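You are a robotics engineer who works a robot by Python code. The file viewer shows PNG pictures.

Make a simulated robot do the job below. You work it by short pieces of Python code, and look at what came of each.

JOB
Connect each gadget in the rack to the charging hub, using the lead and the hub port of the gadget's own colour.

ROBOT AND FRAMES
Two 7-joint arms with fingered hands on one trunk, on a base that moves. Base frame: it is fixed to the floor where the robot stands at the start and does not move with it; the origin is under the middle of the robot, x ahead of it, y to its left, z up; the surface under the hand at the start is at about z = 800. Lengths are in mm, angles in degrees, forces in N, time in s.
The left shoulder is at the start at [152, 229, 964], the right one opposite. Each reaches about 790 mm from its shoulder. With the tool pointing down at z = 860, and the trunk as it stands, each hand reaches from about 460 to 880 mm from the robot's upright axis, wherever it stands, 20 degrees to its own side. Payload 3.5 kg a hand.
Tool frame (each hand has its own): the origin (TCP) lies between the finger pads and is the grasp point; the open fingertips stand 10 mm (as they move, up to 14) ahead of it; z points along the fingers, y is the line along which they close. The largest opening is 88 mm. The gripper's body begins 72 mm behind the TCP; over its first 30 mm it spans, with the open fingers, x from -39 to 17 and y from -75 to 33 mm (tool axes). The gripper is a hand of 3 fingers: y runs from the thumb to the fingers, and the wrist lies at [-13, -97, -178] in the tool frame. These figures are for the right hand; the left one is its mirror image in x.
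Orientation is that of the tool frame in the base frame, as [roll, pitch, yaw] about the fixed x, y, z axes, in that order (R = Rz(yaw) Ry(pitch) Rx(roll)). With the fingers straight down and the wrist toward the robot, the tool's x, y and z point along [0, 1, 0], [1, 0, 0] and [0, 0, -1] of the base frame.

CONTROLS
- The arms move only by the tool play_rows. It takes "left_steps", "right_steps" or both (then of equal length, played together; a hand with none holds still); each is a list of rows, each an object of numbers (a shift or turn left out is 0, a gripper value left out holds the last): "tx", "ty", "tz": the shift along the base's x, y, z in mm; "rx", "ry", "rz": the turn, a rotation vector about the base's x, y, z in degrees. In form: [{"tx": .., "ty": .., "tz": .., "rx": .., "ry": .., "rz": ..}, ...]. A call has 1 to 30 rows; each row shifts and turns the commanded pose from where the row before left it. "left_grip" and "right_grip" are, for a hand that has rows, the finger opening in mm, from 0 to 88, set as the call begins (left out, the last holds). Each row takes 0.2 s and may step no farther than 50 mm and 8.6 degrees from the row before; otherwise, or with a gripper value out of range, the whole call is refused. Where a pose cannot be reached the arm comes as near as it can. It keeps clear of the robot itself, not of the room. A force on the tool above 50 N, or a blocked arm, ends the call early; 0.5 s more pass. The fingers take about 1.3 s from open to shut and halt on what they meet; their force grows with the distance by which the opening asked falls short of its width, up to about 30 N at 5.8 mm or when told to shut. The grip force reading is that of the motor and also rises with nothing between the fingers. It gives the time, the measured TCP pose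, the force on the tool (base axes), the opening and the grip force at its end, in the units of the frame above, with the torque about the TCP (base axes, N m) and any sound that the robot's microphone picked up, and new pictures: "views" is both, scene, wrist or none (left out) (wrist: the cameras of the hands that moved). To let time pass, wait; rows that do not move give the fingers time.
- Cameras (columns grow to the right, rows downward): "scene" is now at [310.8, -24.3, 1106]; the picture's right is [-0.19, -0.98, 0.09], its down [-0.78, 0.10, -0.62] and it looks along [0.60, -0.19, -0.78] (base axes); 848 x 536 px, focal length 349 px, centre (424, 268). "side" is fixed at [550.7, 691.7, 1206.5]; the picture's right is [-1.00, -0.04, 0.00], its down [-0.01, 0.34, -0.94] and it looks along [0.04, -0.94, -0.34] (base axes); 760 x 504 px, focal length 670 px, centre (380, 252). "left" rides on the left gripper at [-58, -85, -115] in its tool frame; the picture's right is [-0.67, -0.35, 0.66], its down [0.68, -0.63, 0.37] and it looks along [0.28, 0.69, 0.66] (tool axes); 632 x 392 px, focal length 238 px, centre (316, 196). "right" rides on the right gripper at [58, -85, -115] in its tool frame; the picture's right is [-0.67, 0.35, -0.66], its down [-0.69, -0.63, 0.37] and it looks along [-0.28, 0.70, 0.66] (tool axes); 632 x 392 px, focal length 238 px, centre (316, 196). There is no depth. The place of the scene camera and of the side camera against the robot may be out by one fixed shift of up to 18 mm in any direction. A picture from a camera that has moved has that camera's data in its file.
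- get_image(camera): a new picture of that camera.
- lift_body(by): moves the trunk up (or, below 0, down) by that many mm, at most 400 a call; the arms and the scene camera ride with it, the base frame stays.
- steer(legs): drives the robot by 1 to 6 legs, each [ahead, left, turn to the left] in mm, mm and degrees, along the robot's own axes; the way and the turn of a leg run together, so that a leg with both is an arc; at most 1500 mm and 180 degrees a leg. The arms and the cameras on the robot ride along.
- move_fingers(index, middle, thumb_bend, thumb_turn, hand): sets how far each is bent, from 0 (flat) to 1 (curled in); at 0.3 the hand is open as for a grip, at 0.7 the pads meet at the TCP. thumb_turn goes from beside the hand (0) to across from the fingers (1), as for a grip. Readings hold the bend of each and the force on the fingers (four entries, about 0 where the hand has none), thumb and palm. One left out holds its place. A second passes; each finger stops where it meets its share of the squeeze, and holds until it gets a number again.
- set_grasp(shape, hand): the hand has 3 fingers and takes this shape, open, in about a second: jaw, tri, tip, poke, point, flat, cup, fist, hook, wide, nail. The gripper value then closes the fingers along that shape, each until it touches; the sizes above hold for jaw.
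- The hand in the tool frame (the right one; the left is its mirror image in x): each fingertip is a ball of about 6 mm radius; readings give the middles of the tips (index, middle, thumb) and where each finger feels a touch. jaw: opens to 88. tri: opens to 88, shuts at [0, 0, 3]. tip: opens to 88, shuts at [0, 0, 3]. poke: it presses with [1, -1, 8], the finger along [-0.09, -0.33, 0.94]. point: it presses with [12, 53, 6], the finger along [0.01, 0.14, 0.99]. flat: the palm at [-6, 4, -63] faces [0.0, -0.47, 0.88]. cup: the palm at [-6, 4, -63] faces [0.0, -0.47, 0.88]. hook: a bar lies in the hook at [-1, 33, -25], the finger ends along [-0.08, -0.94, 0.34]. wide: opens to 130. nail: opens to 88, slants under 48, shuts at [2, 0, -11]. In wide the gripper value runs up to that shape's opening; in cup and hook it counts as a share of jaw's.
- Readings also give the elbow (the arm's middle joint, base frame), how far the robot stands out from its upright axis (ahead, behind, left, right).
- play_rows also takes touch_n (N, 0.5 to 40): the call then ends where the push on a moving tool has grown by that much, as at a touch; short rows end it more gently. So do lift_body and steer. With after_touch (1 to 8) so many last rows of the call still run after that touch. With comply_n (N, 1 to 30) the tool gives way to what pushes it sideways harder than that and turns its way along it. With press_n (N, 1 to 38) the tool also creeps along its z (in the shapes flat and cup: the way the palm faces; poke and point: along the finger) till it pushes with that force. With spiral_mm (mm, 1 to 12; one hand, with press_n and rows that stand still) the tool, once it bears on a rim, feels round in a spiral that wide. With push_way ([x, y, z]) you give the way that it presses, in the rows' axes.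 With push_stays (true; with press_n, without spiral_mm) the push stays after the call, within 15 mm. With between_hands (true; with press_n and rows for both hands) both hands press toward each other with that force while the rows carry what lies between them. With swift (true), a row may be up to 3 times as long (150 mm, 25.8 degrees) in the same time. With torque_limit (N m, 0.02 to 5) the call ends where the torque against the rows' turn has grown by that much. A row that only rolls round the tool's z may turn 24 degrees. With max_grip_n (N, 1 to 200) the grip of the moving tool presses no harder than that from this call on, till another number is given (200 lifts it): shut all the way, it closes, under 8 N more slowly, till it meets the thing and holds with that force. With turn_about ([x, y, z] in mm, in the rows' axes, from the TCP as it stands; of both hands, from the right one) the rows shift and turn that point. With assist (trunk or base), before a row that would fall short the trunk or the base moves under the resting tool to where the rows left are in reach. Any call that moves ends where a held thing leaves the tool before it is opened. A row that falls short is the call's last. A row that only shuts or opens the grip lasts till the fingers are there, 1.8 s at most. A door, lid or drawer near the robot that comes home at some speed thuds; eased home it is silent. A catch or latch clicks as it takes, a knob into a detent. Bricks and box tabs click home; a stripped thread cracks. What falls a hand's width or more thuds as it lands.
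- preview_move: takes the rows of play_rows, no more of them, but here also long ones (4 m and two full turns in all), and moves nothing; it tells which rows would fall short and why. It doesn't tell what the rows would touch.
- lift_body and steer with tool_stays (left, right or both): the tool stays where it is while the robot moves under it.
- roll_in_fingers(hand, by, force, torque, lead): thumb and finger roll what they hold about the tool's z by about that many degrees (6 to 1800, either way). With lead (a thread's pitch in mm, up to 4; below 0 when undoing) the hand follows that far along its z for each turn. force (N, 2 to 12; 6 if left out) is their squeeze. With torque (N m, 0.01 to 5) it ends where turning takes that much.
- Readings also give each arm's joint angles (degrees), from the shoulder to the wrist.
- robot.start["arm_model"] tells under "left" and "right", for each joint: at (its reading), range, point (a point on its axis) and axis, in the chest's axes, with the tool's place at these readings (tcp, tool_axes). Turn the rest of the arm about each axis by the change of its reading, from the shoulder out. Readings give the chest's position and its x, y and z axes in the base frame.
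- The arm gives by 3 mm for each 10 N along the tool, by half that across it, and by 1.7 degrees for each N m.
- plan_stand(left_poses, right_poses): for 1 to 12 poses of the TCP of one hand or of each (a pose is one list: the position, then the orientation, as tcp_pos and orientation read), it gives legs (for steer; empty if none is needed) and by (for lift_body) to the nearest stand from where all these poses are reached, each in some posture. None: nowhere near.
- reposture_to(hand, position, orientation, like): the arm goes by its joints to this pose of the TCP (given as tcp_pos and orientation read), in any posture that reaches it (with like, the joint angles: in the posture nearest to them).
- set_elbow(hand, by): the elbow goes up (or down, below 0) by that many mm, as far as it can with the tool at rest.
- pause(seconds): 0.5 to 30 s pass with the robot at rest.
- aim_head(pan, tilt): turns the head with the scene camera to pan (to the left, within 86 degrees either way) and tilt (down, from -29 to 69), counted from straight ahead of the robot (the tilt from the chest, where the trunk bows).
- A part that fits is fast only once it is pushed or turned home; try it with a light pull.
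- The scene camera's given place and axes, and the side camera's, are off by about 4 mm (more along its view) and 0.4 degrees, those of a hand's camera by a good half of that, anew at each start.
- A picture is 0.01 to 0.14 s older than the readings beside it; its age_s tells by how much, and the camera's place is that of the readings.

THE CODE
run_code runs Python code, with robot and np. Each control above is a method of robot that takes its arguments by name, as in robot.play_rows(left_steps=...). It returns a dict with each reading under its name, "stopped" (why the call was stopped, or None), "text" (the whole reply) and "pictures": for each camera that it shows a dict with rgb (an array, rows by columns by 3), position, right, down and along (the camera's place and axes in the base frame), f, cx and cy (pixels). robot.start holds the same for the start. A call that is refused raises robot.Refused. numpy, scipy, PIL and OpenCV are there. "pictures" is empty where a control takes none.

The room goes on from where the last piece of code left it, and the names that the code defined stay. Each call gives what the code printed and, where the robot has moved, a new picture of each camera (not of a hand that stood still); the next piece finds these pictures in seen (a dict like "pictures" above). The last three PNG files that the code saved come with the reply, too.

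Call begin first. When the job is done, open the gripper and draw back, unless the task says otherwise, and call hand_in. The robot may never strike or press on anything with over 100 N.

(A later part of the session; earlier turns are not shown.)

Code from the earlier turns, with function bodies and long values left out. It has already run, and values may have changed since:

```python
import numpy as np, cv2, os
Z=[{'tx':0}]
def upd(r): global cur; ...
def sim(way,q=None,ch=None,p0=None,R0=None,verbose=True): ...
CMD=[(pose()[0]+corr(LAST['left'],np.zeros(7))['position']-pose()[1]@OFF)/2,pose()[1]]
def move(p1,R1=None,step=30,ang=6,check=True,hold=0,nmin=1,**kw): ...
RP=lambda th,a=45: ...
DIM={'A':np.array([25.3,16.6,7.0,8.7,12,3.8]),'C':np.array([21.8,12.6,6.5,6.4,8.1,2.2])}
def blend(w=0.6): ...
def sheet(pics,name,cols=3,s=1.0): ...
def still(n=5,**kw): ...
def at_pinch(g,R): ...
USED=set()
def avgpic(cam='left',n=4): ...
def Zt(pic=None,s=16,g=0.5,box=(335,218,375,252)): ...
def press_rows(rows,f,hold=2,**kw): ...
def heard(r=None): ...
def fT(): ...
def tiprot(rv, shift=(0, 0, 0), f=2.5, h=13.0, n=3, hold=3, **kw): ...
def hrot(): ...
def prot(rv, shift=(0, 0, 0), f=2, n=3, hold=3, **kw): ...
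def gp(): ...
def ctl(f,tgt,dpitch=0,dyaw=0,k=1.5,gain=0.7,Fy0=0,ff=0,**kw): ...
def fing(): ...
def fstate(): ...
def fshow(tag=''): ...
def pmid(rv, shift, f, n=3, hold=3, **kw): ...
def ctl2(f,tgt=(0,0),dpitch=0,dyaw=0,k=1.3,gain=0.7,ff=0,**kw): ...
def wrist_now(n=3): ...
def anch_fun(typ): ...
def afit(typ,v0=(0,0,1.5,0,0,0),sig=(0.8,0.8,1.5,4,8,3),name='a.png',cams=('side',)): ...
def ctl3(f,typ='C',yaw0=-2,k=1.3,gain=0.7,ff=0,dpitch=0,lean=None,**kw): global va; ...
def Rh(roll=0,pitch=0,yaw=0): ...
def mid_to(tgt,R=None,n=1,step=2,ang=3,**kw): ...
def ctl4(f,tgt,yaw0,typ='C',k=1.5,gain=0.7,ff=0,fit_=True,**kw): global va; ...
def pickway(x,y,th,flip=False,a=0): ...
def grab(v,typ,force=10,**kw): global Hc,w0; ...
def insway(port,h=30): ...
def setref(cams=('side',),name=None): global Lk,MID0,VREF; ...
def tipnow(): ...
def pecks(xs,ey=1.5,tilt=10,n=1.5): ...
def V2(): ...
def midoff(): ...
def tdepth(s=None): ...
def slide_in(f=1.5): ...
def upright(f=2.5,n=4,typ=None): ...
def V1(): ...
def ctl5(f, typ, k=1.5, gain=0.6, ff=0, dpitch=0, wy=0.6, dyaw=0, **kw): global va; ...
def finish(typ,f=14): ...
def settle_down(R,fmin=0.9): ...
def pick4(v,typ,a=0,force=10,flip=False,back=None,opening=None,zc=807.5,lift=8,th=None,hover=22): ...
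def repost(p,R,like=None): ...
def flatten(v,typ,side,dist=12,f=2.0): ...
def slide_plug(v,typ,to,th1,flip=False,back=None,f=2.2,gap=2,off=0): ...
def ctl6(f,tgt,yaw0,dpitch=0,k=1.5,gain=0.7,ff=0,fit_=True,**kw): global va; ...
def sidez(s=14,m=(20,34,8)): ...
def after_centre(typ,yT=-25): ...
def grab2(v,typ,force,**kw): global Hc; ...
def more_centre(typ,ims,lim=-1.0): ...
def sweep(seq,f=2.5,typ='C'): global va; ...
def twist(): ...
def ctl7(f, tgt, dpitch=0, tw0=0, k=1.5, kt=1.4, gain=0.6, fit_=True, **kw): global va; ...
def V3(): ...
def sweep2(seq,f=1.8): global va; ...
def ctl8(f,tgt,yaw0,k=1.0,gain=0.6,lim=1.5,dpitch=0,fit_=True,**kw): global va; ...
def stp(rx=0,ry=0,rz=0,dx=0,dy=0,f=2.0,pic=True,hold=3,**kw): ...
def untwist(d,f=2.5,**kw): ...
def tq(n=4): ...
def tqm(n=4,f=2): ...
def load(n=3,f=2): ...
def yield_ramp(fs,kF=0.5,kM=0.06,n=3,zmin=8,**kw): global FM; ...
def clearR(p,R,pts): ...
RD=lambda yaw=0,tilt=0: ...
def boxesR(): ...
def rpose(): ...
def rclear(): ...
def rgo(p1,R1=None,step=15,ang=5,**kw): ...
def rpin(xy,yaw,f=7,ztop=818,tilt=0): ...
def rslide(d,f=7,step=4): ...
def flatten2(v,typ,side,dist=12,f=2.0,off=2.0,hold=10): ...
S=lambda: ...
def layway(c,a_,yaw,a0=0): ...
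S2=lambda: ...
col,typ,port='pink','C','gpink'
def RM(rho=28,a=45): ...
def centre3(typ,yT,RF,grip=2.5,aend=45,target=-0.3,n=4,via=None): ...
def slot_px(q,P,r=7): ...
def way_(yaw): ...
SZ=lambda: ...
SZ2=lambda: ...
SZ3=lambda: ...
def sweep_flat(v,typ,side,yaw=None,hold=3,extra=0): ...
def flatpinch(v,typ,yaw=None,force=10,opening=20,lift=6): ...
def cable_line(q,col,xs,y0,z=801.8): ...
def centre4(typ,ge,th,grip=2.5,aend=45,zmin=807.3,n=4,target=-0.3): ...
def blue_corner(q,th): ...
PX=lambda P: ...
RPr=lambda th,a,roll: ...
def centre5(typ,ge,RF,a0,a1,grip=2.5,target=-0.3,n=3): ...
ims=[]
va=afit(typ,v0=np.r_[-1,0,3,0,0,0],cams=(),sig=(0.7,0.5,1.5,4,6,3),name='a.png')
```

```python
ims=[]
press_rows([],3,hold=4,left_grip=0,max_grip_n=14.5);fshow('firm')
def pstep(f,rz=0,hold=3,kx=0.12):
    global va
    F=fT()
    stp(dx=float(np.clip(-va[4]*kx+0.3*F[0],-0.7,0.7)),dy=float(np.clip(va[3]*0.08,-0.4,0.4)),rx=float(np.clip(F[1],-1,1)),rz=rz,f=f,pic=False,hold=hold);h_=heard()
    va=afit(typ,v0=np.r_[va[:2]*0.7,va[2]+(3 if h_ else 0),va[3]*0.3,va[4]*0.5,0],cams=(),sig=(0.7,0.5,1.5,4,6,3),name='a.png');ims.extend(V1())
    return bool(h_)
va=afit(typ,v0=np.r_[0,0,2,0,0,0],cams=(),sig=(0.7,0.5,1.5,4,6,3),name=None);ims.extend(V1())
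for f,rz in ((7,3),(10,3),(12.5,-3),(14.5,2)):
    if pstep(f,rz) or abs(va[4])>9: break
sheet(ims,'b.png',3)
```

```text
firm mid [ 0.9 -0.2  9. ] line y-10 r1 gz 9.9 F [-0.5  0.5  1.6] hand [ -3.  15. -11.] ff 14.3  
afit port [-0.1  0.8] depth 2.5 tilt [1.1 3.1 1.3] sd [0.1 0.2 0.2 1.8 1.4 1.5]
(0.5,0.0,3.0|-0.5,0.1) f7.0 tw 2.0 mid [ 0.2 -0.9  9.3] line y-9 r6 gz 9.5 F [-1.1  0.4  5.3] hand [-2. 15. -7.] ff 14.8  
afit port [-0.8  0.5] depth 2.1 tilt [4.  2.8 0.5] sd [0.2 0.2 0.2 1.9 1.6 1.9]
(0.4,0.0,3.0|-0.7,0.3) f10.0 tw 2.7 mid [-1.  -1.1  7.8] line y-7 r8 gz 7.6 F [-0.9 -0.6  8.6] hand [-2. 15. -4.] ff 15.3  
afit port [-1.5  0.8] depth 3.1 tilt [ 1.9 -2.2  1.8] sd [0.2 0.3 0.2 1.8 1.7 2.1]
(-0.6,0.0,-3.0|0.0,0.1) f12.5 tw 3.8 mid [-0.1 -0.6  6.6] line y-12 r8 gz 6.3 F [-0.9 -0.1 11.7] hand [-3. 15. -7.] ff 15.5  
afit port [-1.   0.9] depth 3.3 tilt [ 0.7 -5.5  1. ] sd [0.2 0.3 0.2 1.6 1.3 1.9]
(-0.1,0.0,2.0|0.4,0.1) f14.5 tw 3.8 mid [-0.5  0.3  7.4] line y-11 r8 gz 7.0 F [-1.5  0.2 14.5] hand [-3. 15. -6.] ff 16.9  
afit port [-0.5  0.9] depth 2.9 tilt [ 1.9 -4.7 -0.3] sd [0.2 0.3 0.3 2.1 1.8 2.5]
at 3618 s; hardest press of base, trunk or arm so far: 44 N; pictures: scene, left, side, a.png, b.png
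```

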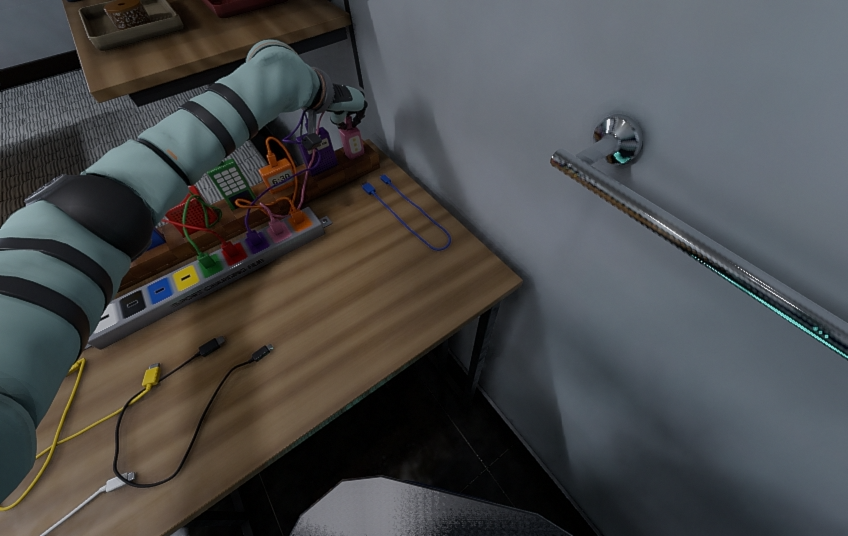

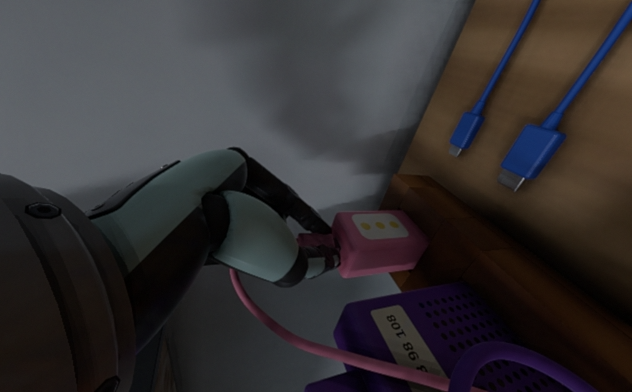

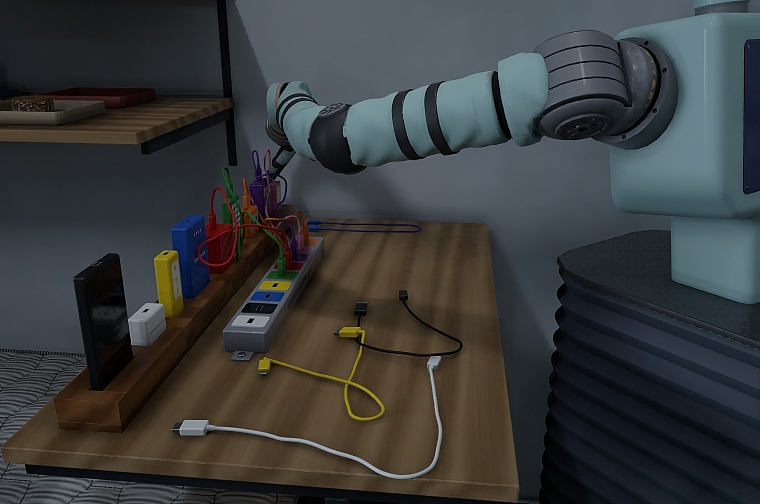

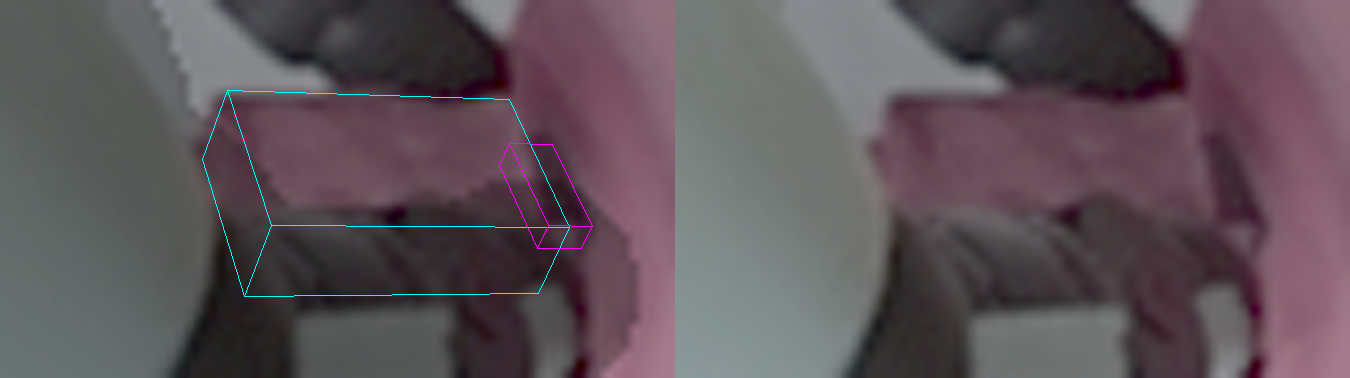

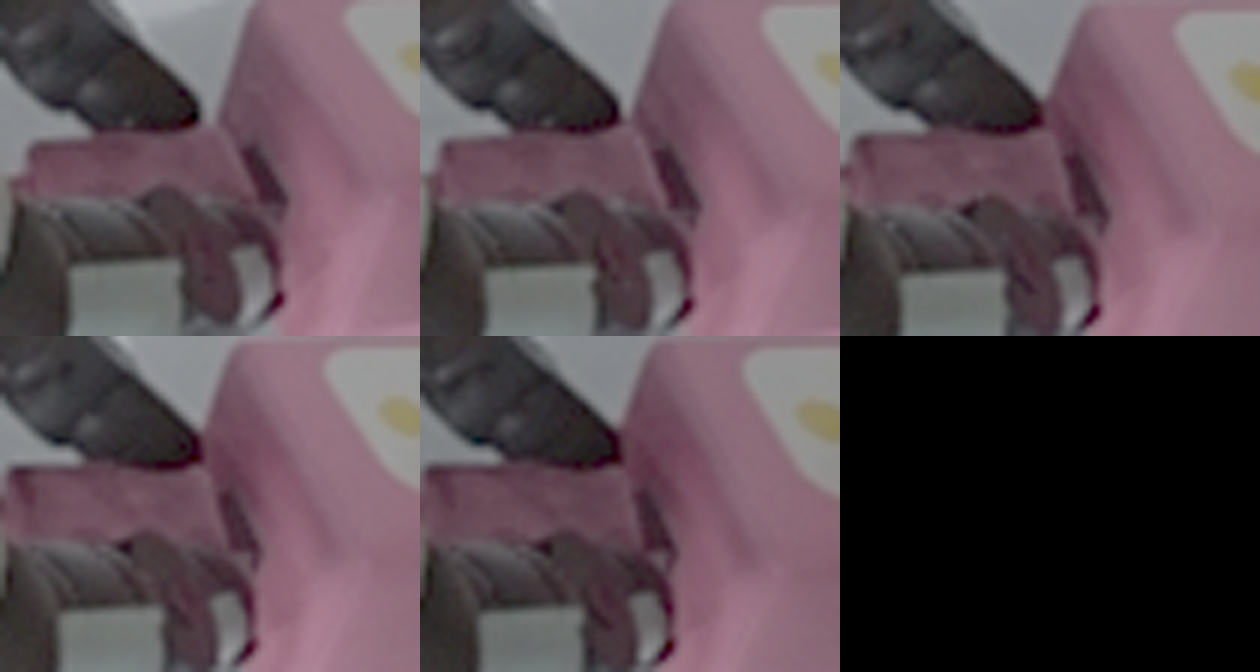

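```python
ims=[]
stp(dx=-0.3,f=4,pic=False,hold=4,left_grip=0,max_grip_n=9);stp(f=1.0,pic=False,hold=4)
r=upd(robot.play_rows(left_steps=Z*3,press_n=1,push_way=[0,0,-1],views='wrist'));blend(1.0)
va=afit(typ,v0=np.r_[0,0,2.5,0,0,0],cams=(),sig=(0.7,0.5,1.5,4,6,3),name=None)
VB=lambda: Zt(avgpic(n=3),7,0.45,box=(300,200,400,285))
ims.append(VB());fshow('rest')
for i in range(2):
    move(CMD[0]+[0,0,0.9],step=0.5,hold=3,views='wrist',check=False);fshow('up');ims.append(VB())
sheet(ims,'b.png',3)
```

```text
(0.0,0.0,0.0|-0.3,0.0) f4.0 tw 0.1 mid [-0.2  0.8  8.8] line y-3 r0 gz 9.8 F [-0.2  0.3  4.8] hand [-3. 15. -6.] ff 9.9  
(0.0,0.0,0.0|0.0,0.0) f1.0 tw 1.0 mid [-0.2  0.1  8.6] line y-5 r1 gz 9.5 F [-0.6  0.6  1.6] hand [-3. 15. -6.] ff 9.7  
afit port [-0.5  0.9] depth 3.3 tilt [-0.5  2.2  0.6] sd [0.2 0.2 0.2 1.8 1.7 2. ]
rest mid [-0.1  0.2  8.5] line y-5 r1 gz 9.4 F [-0.6  0.3  0.7] hand [-3. 15. -5.] ff 9.9  
up mid [0.5 0.4 9.1] line y-5 r1 gz 10.0 F [-0.5 -0.1 -0.2] hand [-3. 15. -5.] ff 10.1  
up mid [-0.7  0.7 10.2] line y-15 r4 gz 11.2 F [-0.2 -0.2 -1. ] hand [-3. 15. -5.] ff 9.7
at 3625 s; hardest press of base, trunk or arm so far: 44 N; pictures: scene, left, side, b.png
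```

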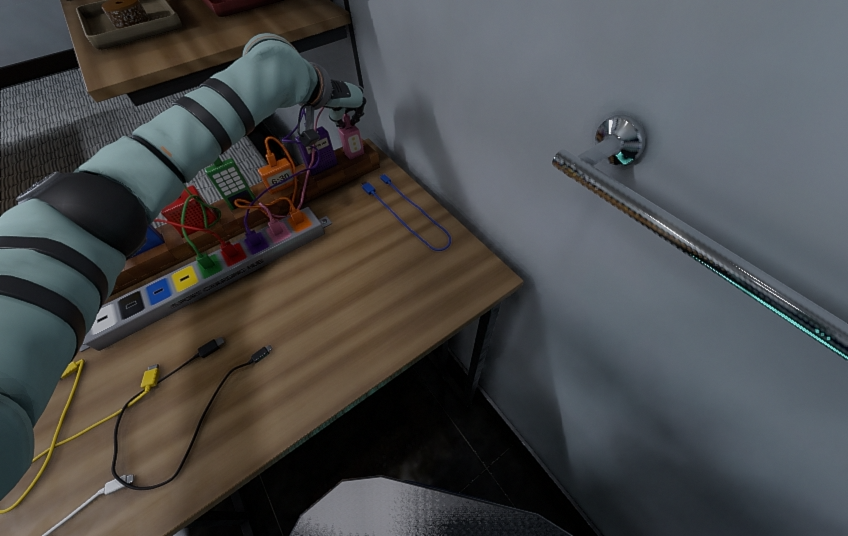

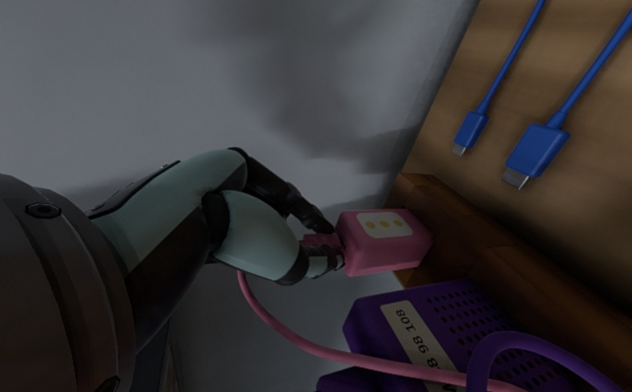

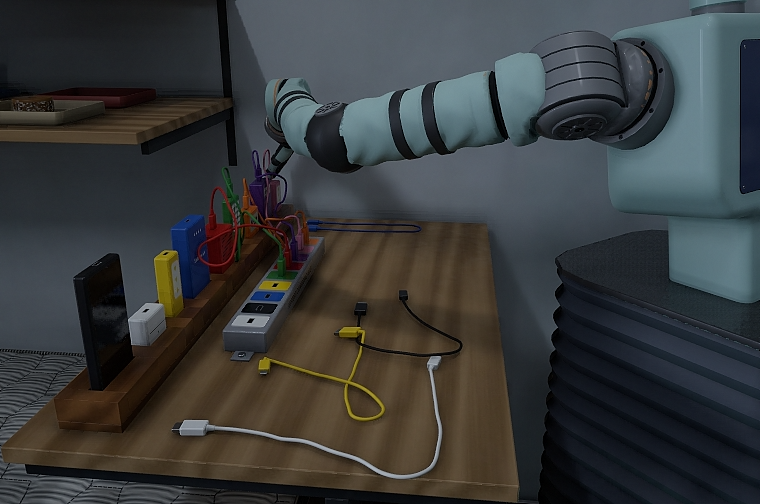

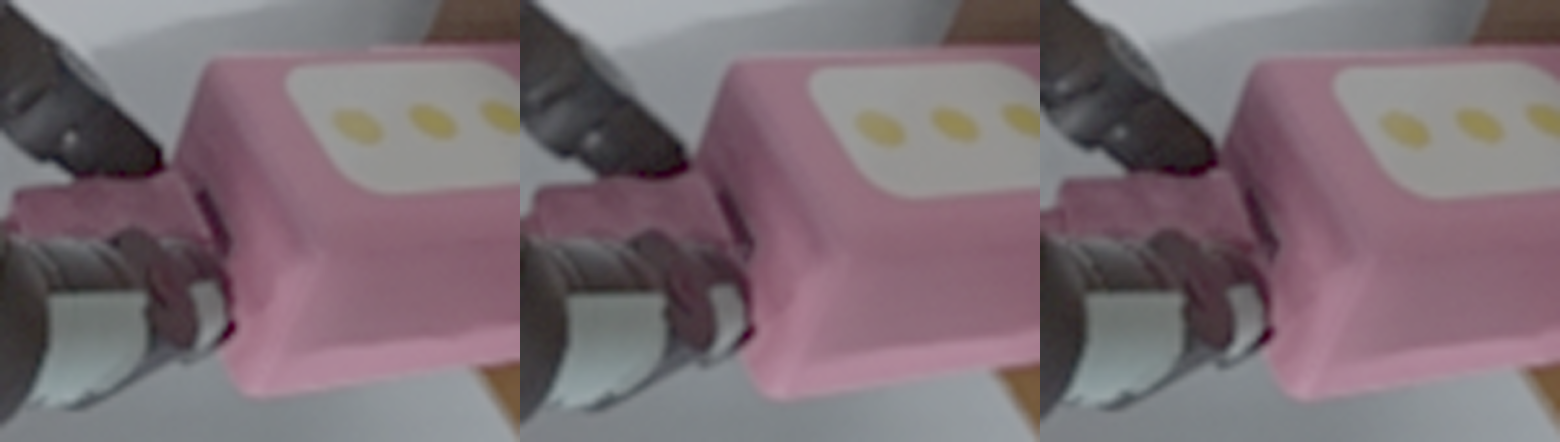

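```python
ims=[]
move(CMD[0]+[0,0,-1.5],step=0.5,hold=2,views='wrist',check=False);fshow('down')
still(6,left_grip=16,max_grip_n=200);ims.append(VB());blend(0.8)
mid_to((-0.5,0.7,17.5),Rh(0,22,-3));ims.append(VB())
va=afit(typ,v0=np.r_[0,0,3.3,0,0,0],cams=('side',),sig=(0.7,0.5,1.5,4,6,3),name='a.png')
print(cur['left_fingertips'],cur['left_joint angles'])
sheet(ims,'b.png',3)
```

```text
down mid [-0.3  1.   8.9] line y-13 r3 gz 10.0 F [-0.2  0.1  0.3] hand [-3. 15. -5.] ff 9.9  
mid_to mid [-0.8  1.1 16.8] line y-2 r0 gz 16.6 F [-0.1 -0.3  0. ] hand [ 0. 22. -3.] ff 0.1  
afit port [ 1.4 -0.5] depth 2.2 tilt [-0.2  1.  -1.8] sd [0.1 0.2 0.2 1.1 1.1 1.4]
[[0.1, 14.8, 3.1], [7.4, -3.0, -40.8], [0.0, -15.2, 2.6]] [73.1, 46.1, -41.6, 52.7, 85.6, -62.3, -21.1]
at 3630 s; hardest press of base, trunk or arm so far: 44 N; pictures: scene, left, side, a.png, b.png
```

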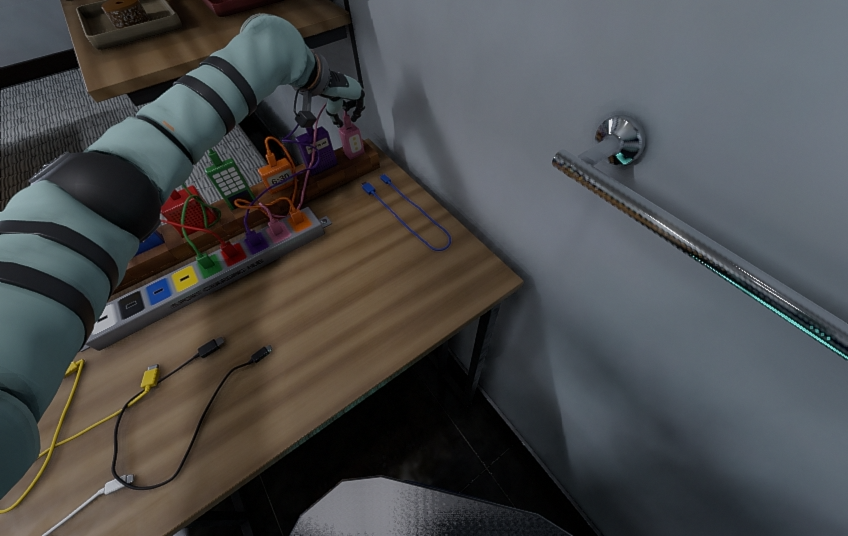

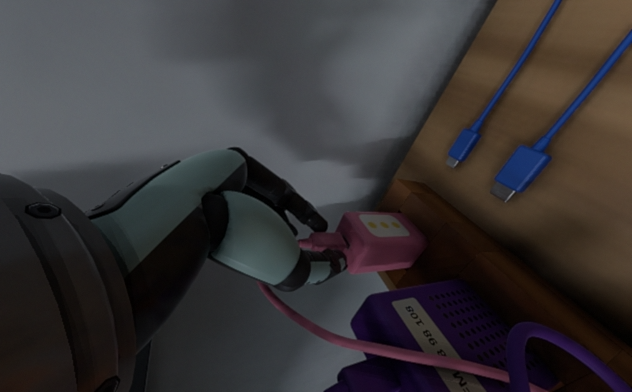

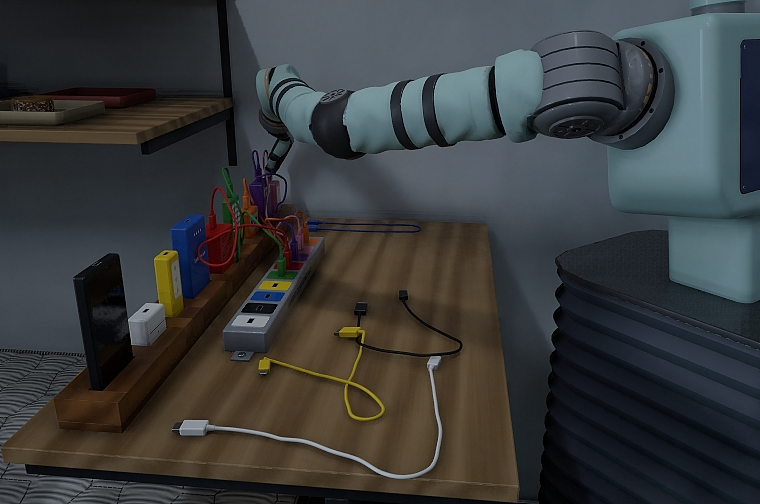

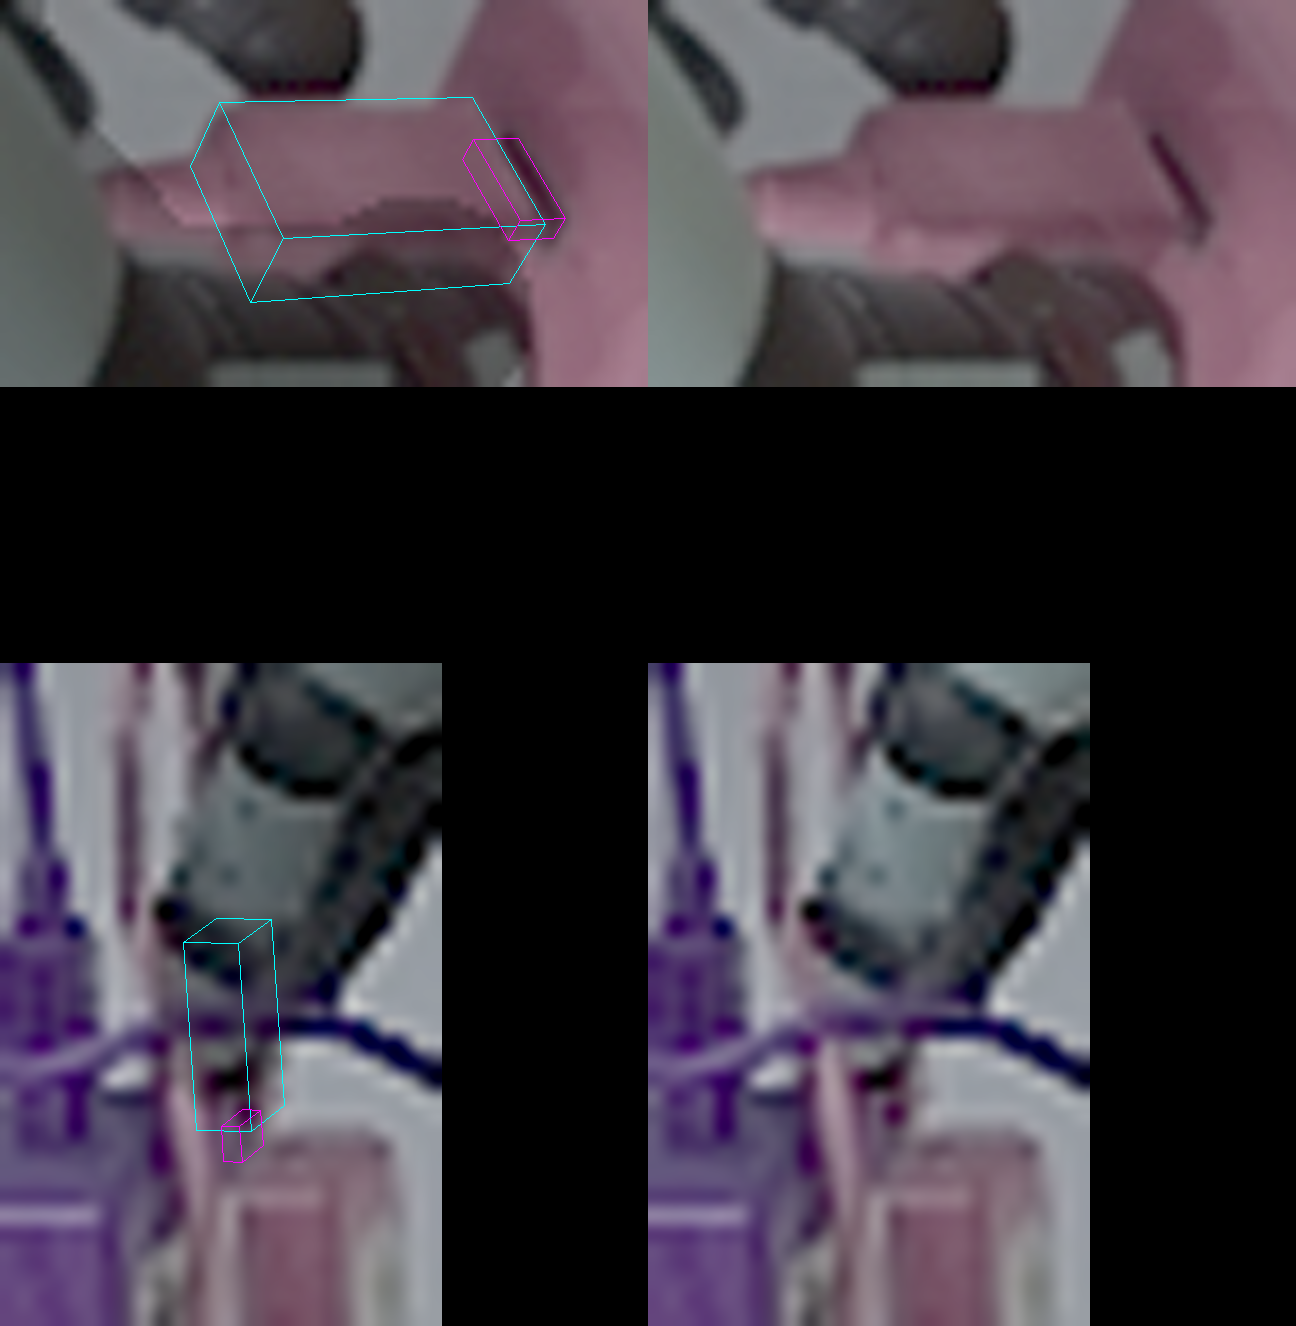

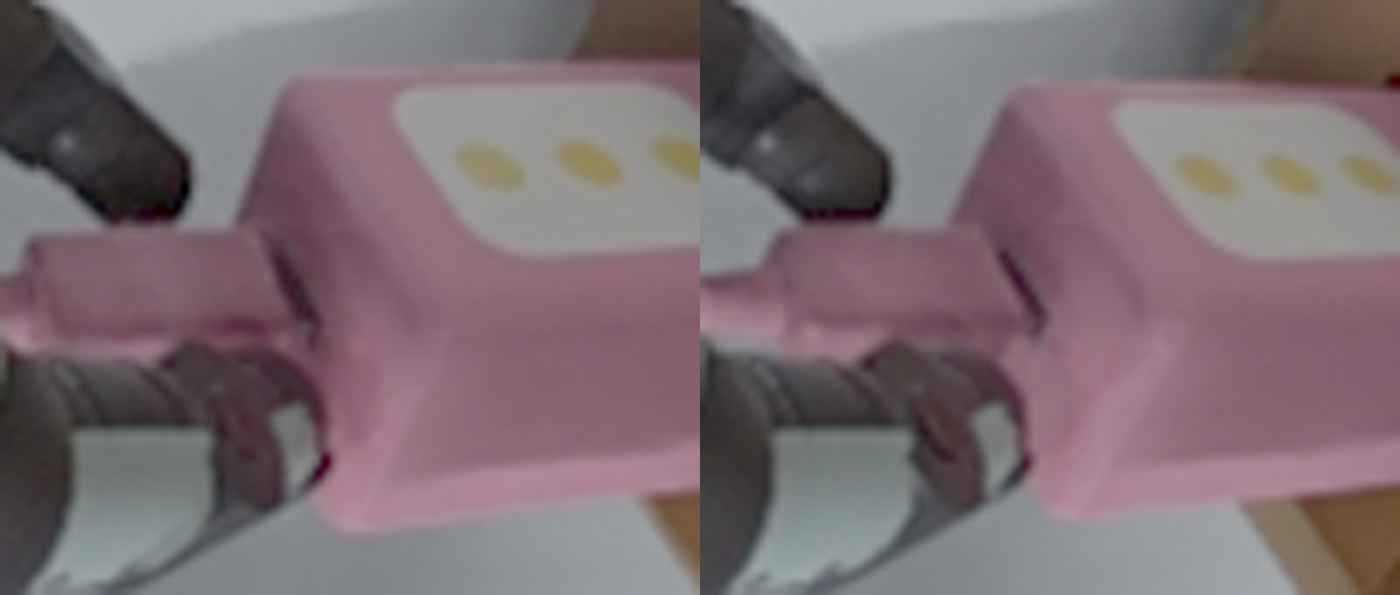

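```python
ims=[]
mid_to((1.2,-0.2,18.5));ims.append(VB())
still(8,left_grip=0,max_grip_n=11);s=fshow('closed');ims.append(VB());print(cur['left_fingertips'],cur['left_touch'])
va=afit(typ,v0=np.r_[0.7,0,2.8,0,0,0],cams=(),sig=(0.7,0.5,1.5,4,6,3),name='a.png')
sheet(ims,'b.png',3)
```

```text
mid_to mid [ 1.  -0.4 18.8] line y-3 r0 gz 18.6 F [-0.  -0.1 -0.1] hand [ 0. 22. -3.] ff 0.0  
closed mid [ 1.   1.2 18.2] line y-7 r7 gz 18.6 F [-0.3 -0.1  0.1] hand [ 0. 22. -3.] ff 11.7  
[[-1.4, 7.9, 4.2], [6.0, -2.7, -49.3], [1.0, -11.8, 2.3]] [[-0.8, 5.1, 3.9], None, [0.1, -8.0, 2.1]]
afit port [2.  1.2] depth 2.9 tilt [ 0.6  2.4 -0.5] sd [0.1 0.2 0.2 1.  1.1 1.2]
at 3636 s; hardest press of base, trunk or arm so far: 44 N; pictures: scene, left, side, a.png, b.png
```

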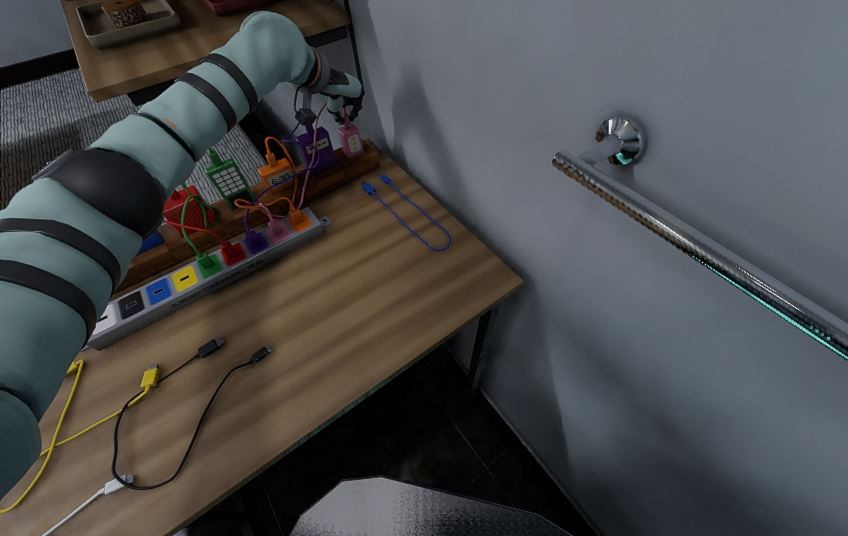

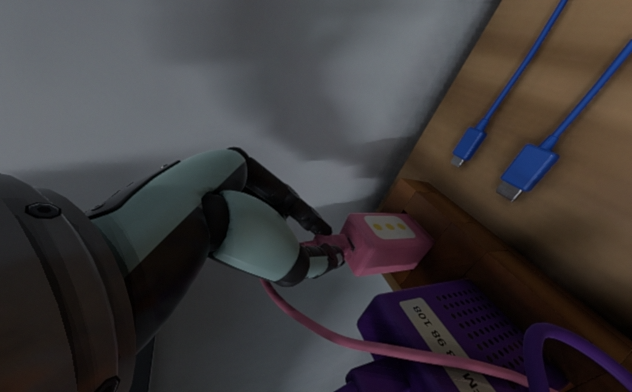

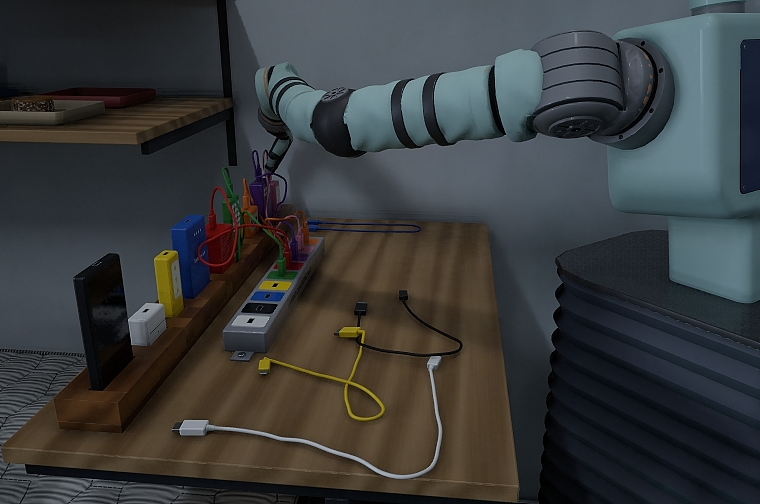

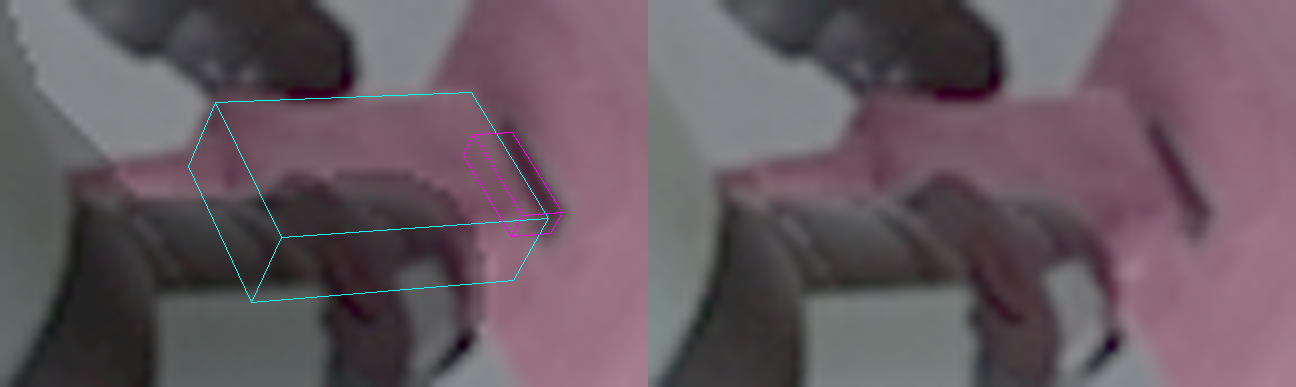

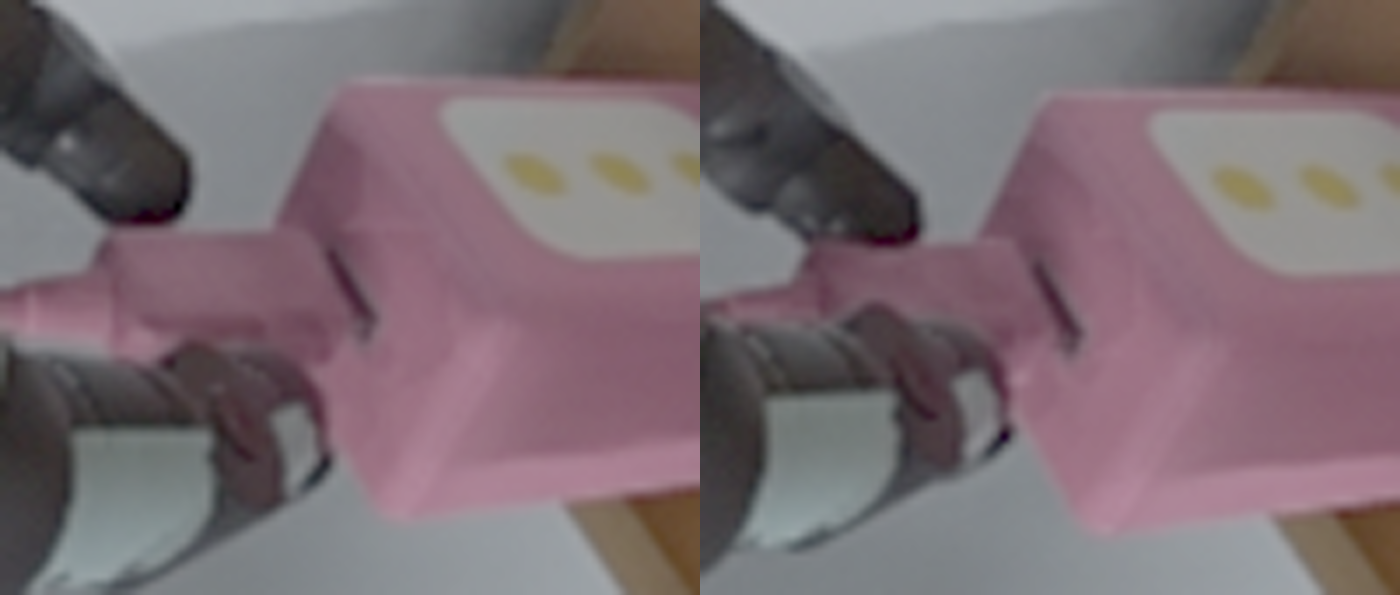

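```python
ims=[]
def fstep(f,rz=0,hold=3,kf=0.45,ky=0.3,kr=0.7,**kw):
    global va
    F=fT()
    stp(dx=float(np.clip(kf*F[0]-0.04*va[4],-0.7,0.7)),dy=float(np.clip(ky*F[1],-0.4,0.4)),rx=float(np.clip(kr*F[1],-1,1)),rz=rz,f=f,pic=False,hold=hold,**kw);h_=heard()
    va=afit(typ,v0=np.r_[va[:2]*0.7,min(va[2]+(3 if h_ else 0),DIM[typ][3]-0.5),va[3]*0.3,va[4]*0.5,0],cams=(),sig=(0.7,0.5,1.5,4,6,3),name='a.png');ims.extend(V1())
    return bool(h_)
for f,rz in ((4,1),(7,1),(9.5,1),(11.5,-1),(13,1)):
    if fstep(f,rz) or abs(va[4])>9: break
sheet(ims,'b.png',3)
```

```text
(-0.0,0.0,1.0|-0.2,-0.0) f4.0 tw 2.2 mid [-0.1  0.9 16.2] line y-5 r8 gz 16.4 F [-0.8 -0.1  4. ] hand [-0. 22. -2.] ff 12.5  
afit port [0.7 2.2] depth 3.1 tilt [1.2 0.9 0.7] sd [0.1 0.2 0.2 1.1 1.1 1.2]
(-0.1,0.0,1.0|-0.4,-0.0) f7.0 tw 2.2 mid [-1.1  0.3 16.5] line y-4 r10 gz 16.5 F [-1.  -0.4  6.2] hand [-0. 22. -1.] ff 12.4  
afit port [-0.5  2.1] depth 3.1 tilt [ 0.9  1.1 -0.2] sd [0.1 0.1 0.2 1.  1.1 1.3]
(-0.3,0.0,1.0|-0.5,-0.1) f9.5 tw 2.2 mid [-1.5  0.7 16.5] line y-3 r9 gz 16.5 F [-0.9 -0.5  9.2] hand [-1. 22. -0.] ff 12.5  
afit port [-0.2  1.9] depth 2.8 tilt [2.  0.4 0.2] sd [0.1 0.2 0.2 1.1 1.2 1.3]
(-0.4,0.0,-1.0|-0.4,-0.2) f11.5 tw 3.0 mid [-2.4  0.1 13.3] line y-7 r7 gz 13.6 F [-0.7 -0.2  8.1] hand [-1. 22. -1.] ff 12.1  ['heard: snap']
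afit port [-0.6  1.2] depth 5.7 tilt [ 1.8 -1.3  0.3] sd [0.4 0.4 0.6 1.9 2.1 1.9]
at 3640 s; hardest press of base, trunk or arm so far: 44 N; pictures: scene, left, side, a.png, b.png
```

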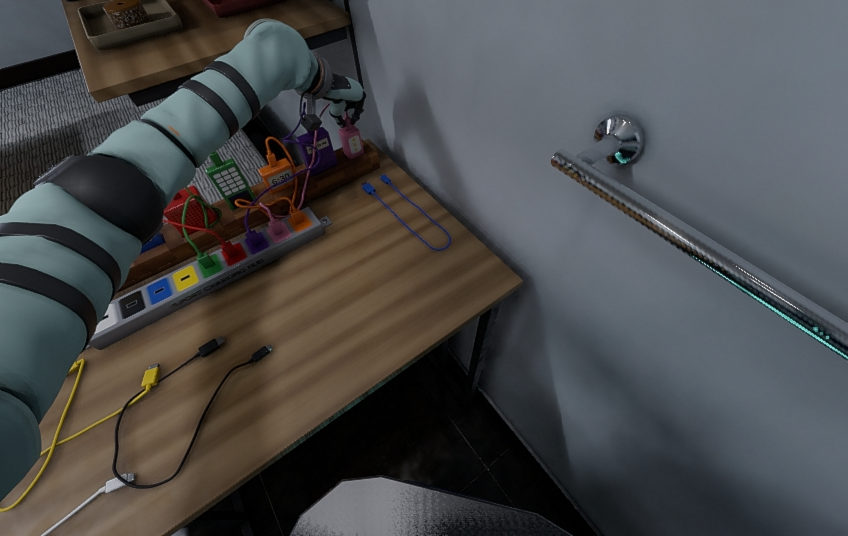

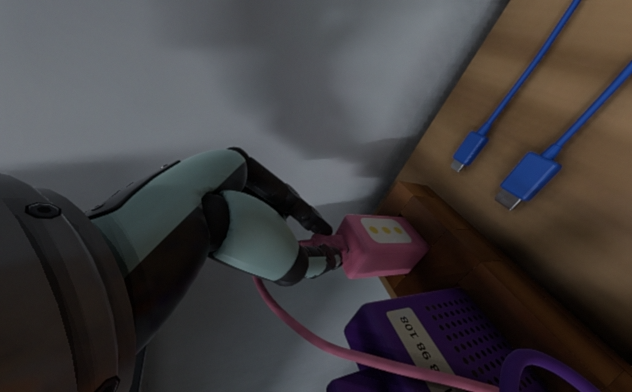

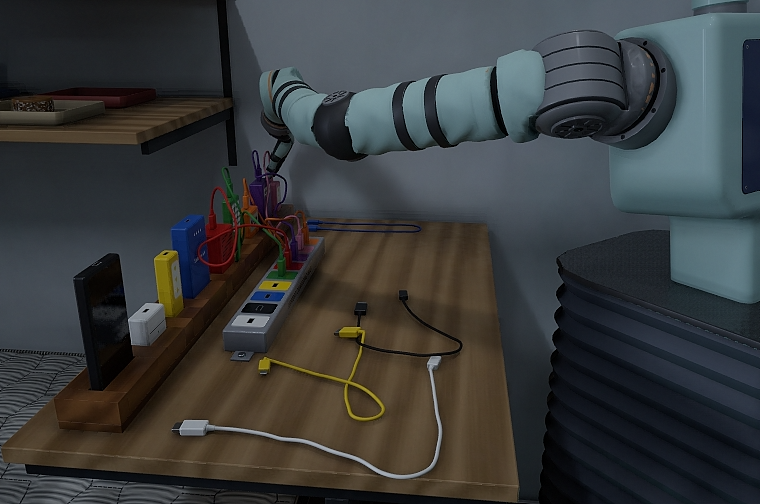

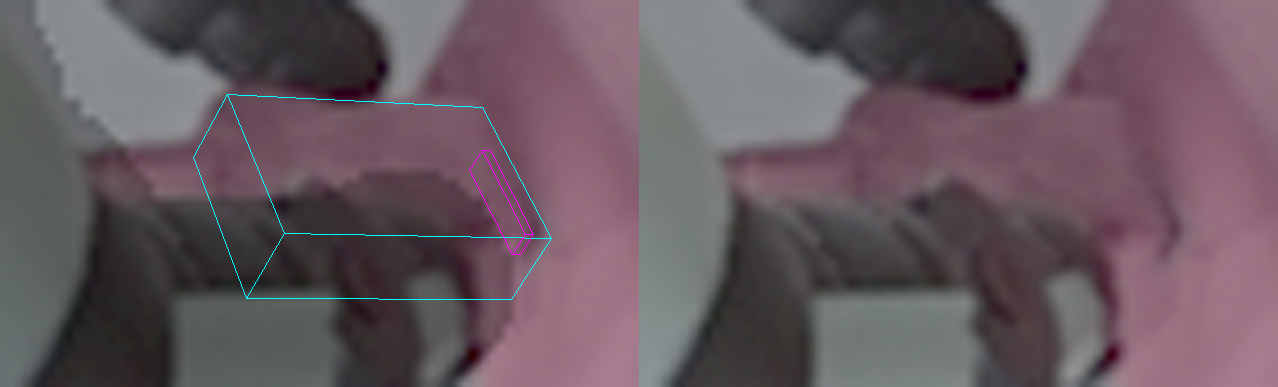

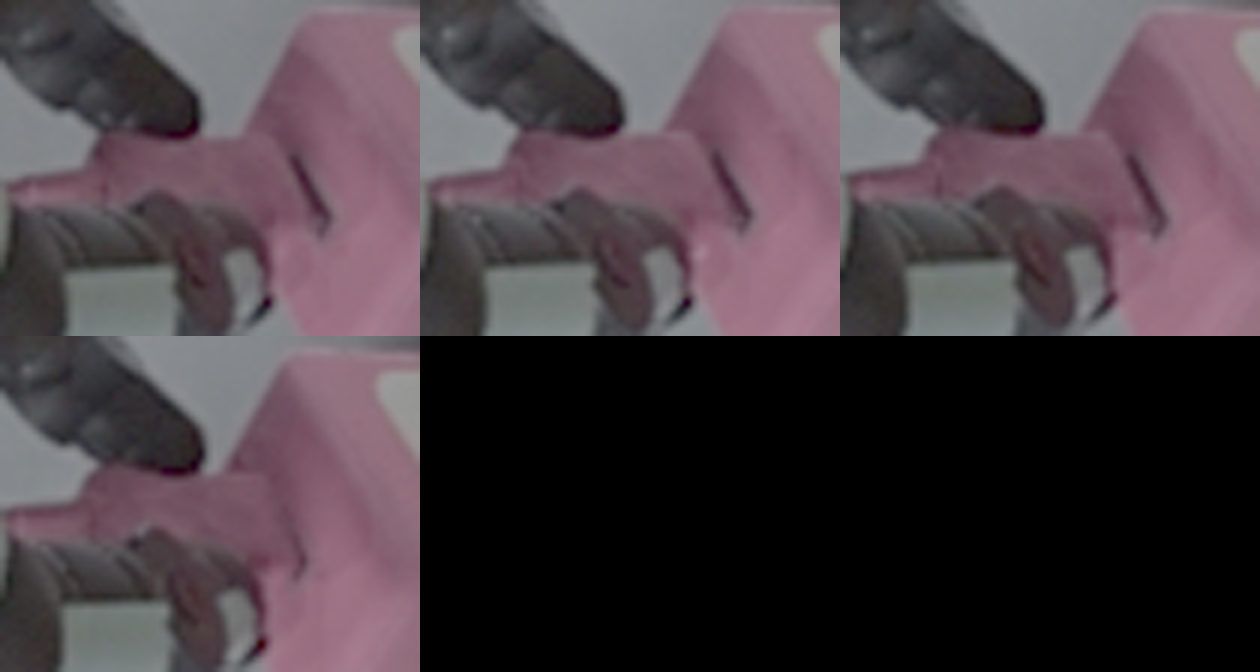

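```python
ims=finish(typ,13);sheet(ims,'a.png',2);print(USED)
```

```text
home mid [-2.   1.5 11.8] line y-8 r4 gz 12.6 F [-1.7  1.2 11.7] hand [-1. 22. -1.] ff 12.1  
t 3649.6 stop None dev [-0.27  0.78 -0.02] [-0.01  0.02  0.01] F [-0.5, 0.3, 1.0] [-0.16, 0.16, 0.11] w 23.4 gf 0.1 ff [0.1, 0.0, 0.0, 0.1, 0.1, 0.1] q [ 77.  49. -42.  60.  86. -72.  -8.] 
{'hpurple', 'hred', 'gpurple', 'gpink', 'ggreen', 'hpink', 'horange', 'gorange', 'hgreen', 'gred'}
at 3651 s; hardest press of base, trunk or arm so far: 44 N; pictures: scene, left, side, a.png
```

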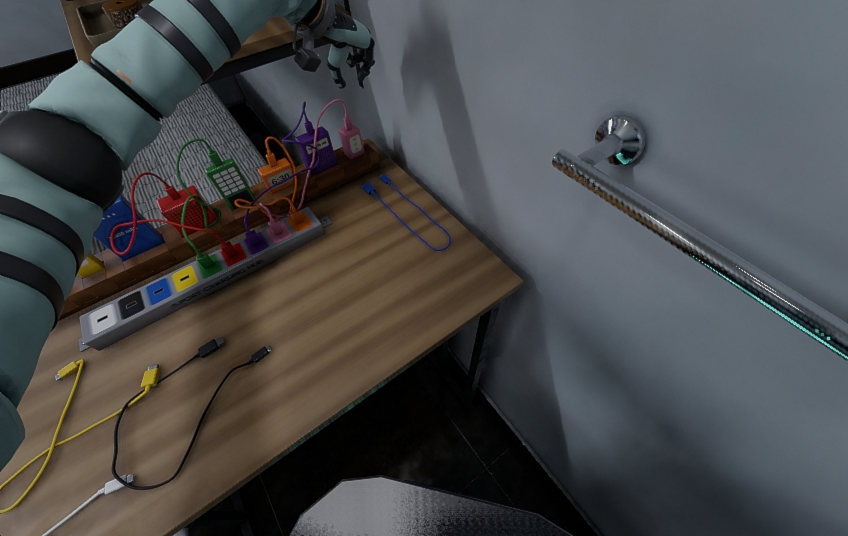

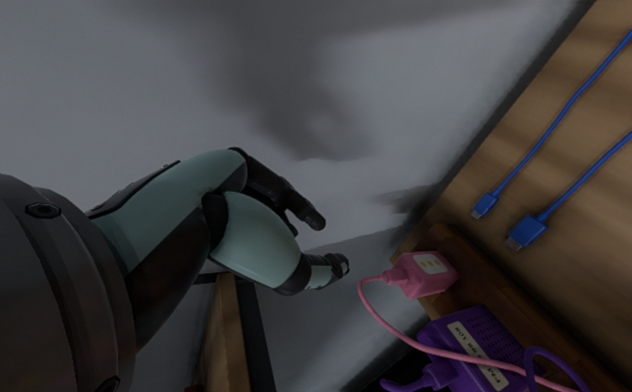

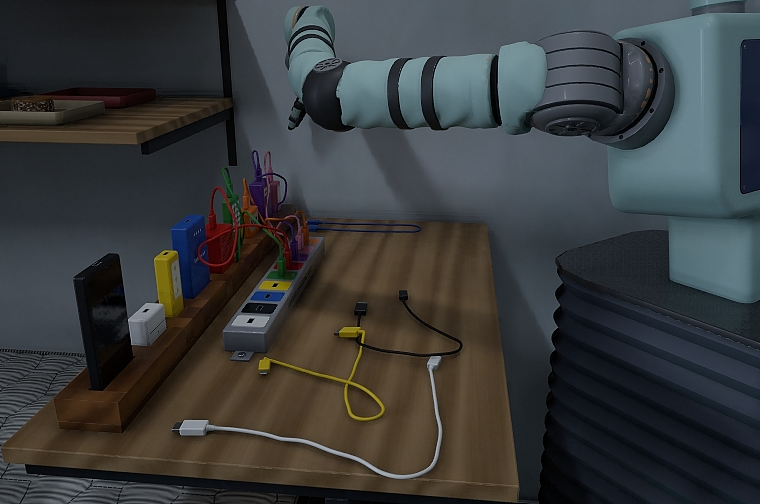

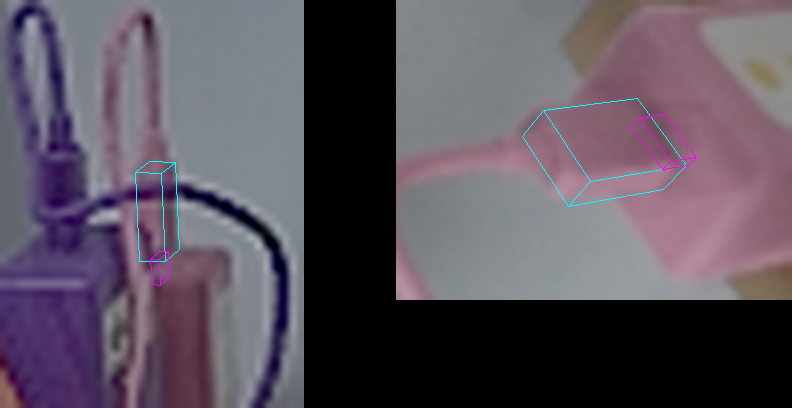

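```python
col,typ,port='blue','A','hblue'
Rb=RP(175,0)
way=[at_pinch([730,-560,960],RP(175,-15)),at_pinch([728,-562,860],Rb),at_pinch([732,-565,807.5],Rb),at_pinch([700,-520,830],RP(200,0)),at_pinch([670,-420,830],RP(230,0)),at_pinch([660,-330,815],RP(250,0))]
sim(way)
```

```text
   [ 729.23 -559.93  962.9 ] q [ 73.  53. -41.  74.  91. -77.   5.] err 0.0 elb [ 641. -187. 1076.] (38.2, 'wall', 'h8')
   [ 728. -562.  863.] q [ 67.  45. -39.  56. 101. -72. -10.] err 0.0 elb [ 622. -209. 1032.] (38.2, 'wall', 'h8')
   [ 732.  -565.   810.5] q [ 66.  40. -38.  47.  99. -67. -19.] err 0.0 elb [ 608. -223. 1012.] (13.5, 'table', 'h12')
   [ 700. -520.  833.] q [ 57.  55. -45.  84.  75. -65.  38.] err 0.1 elb [ 636. -141. 1018.] (13.5, 'table', 'h12')
   [ 670. -420.  833.] q [ 46.  67. -44. 113.  63. -87.  94.] err 0.1 elb [ 641.  -64. 1027.] (3.9, 'hub', 'h12')
   [ 660. -330.  818.] q [  35.   75.  -43.  126.   63. -100.  123.] err 0.1 elb [ 634.   -8. 1042.] (-9.0, 'hub', 'h12')
at 3651 s; hardest press of base, trunk or arm so far: 44 N; pictures: none, as the robot has not moved
```

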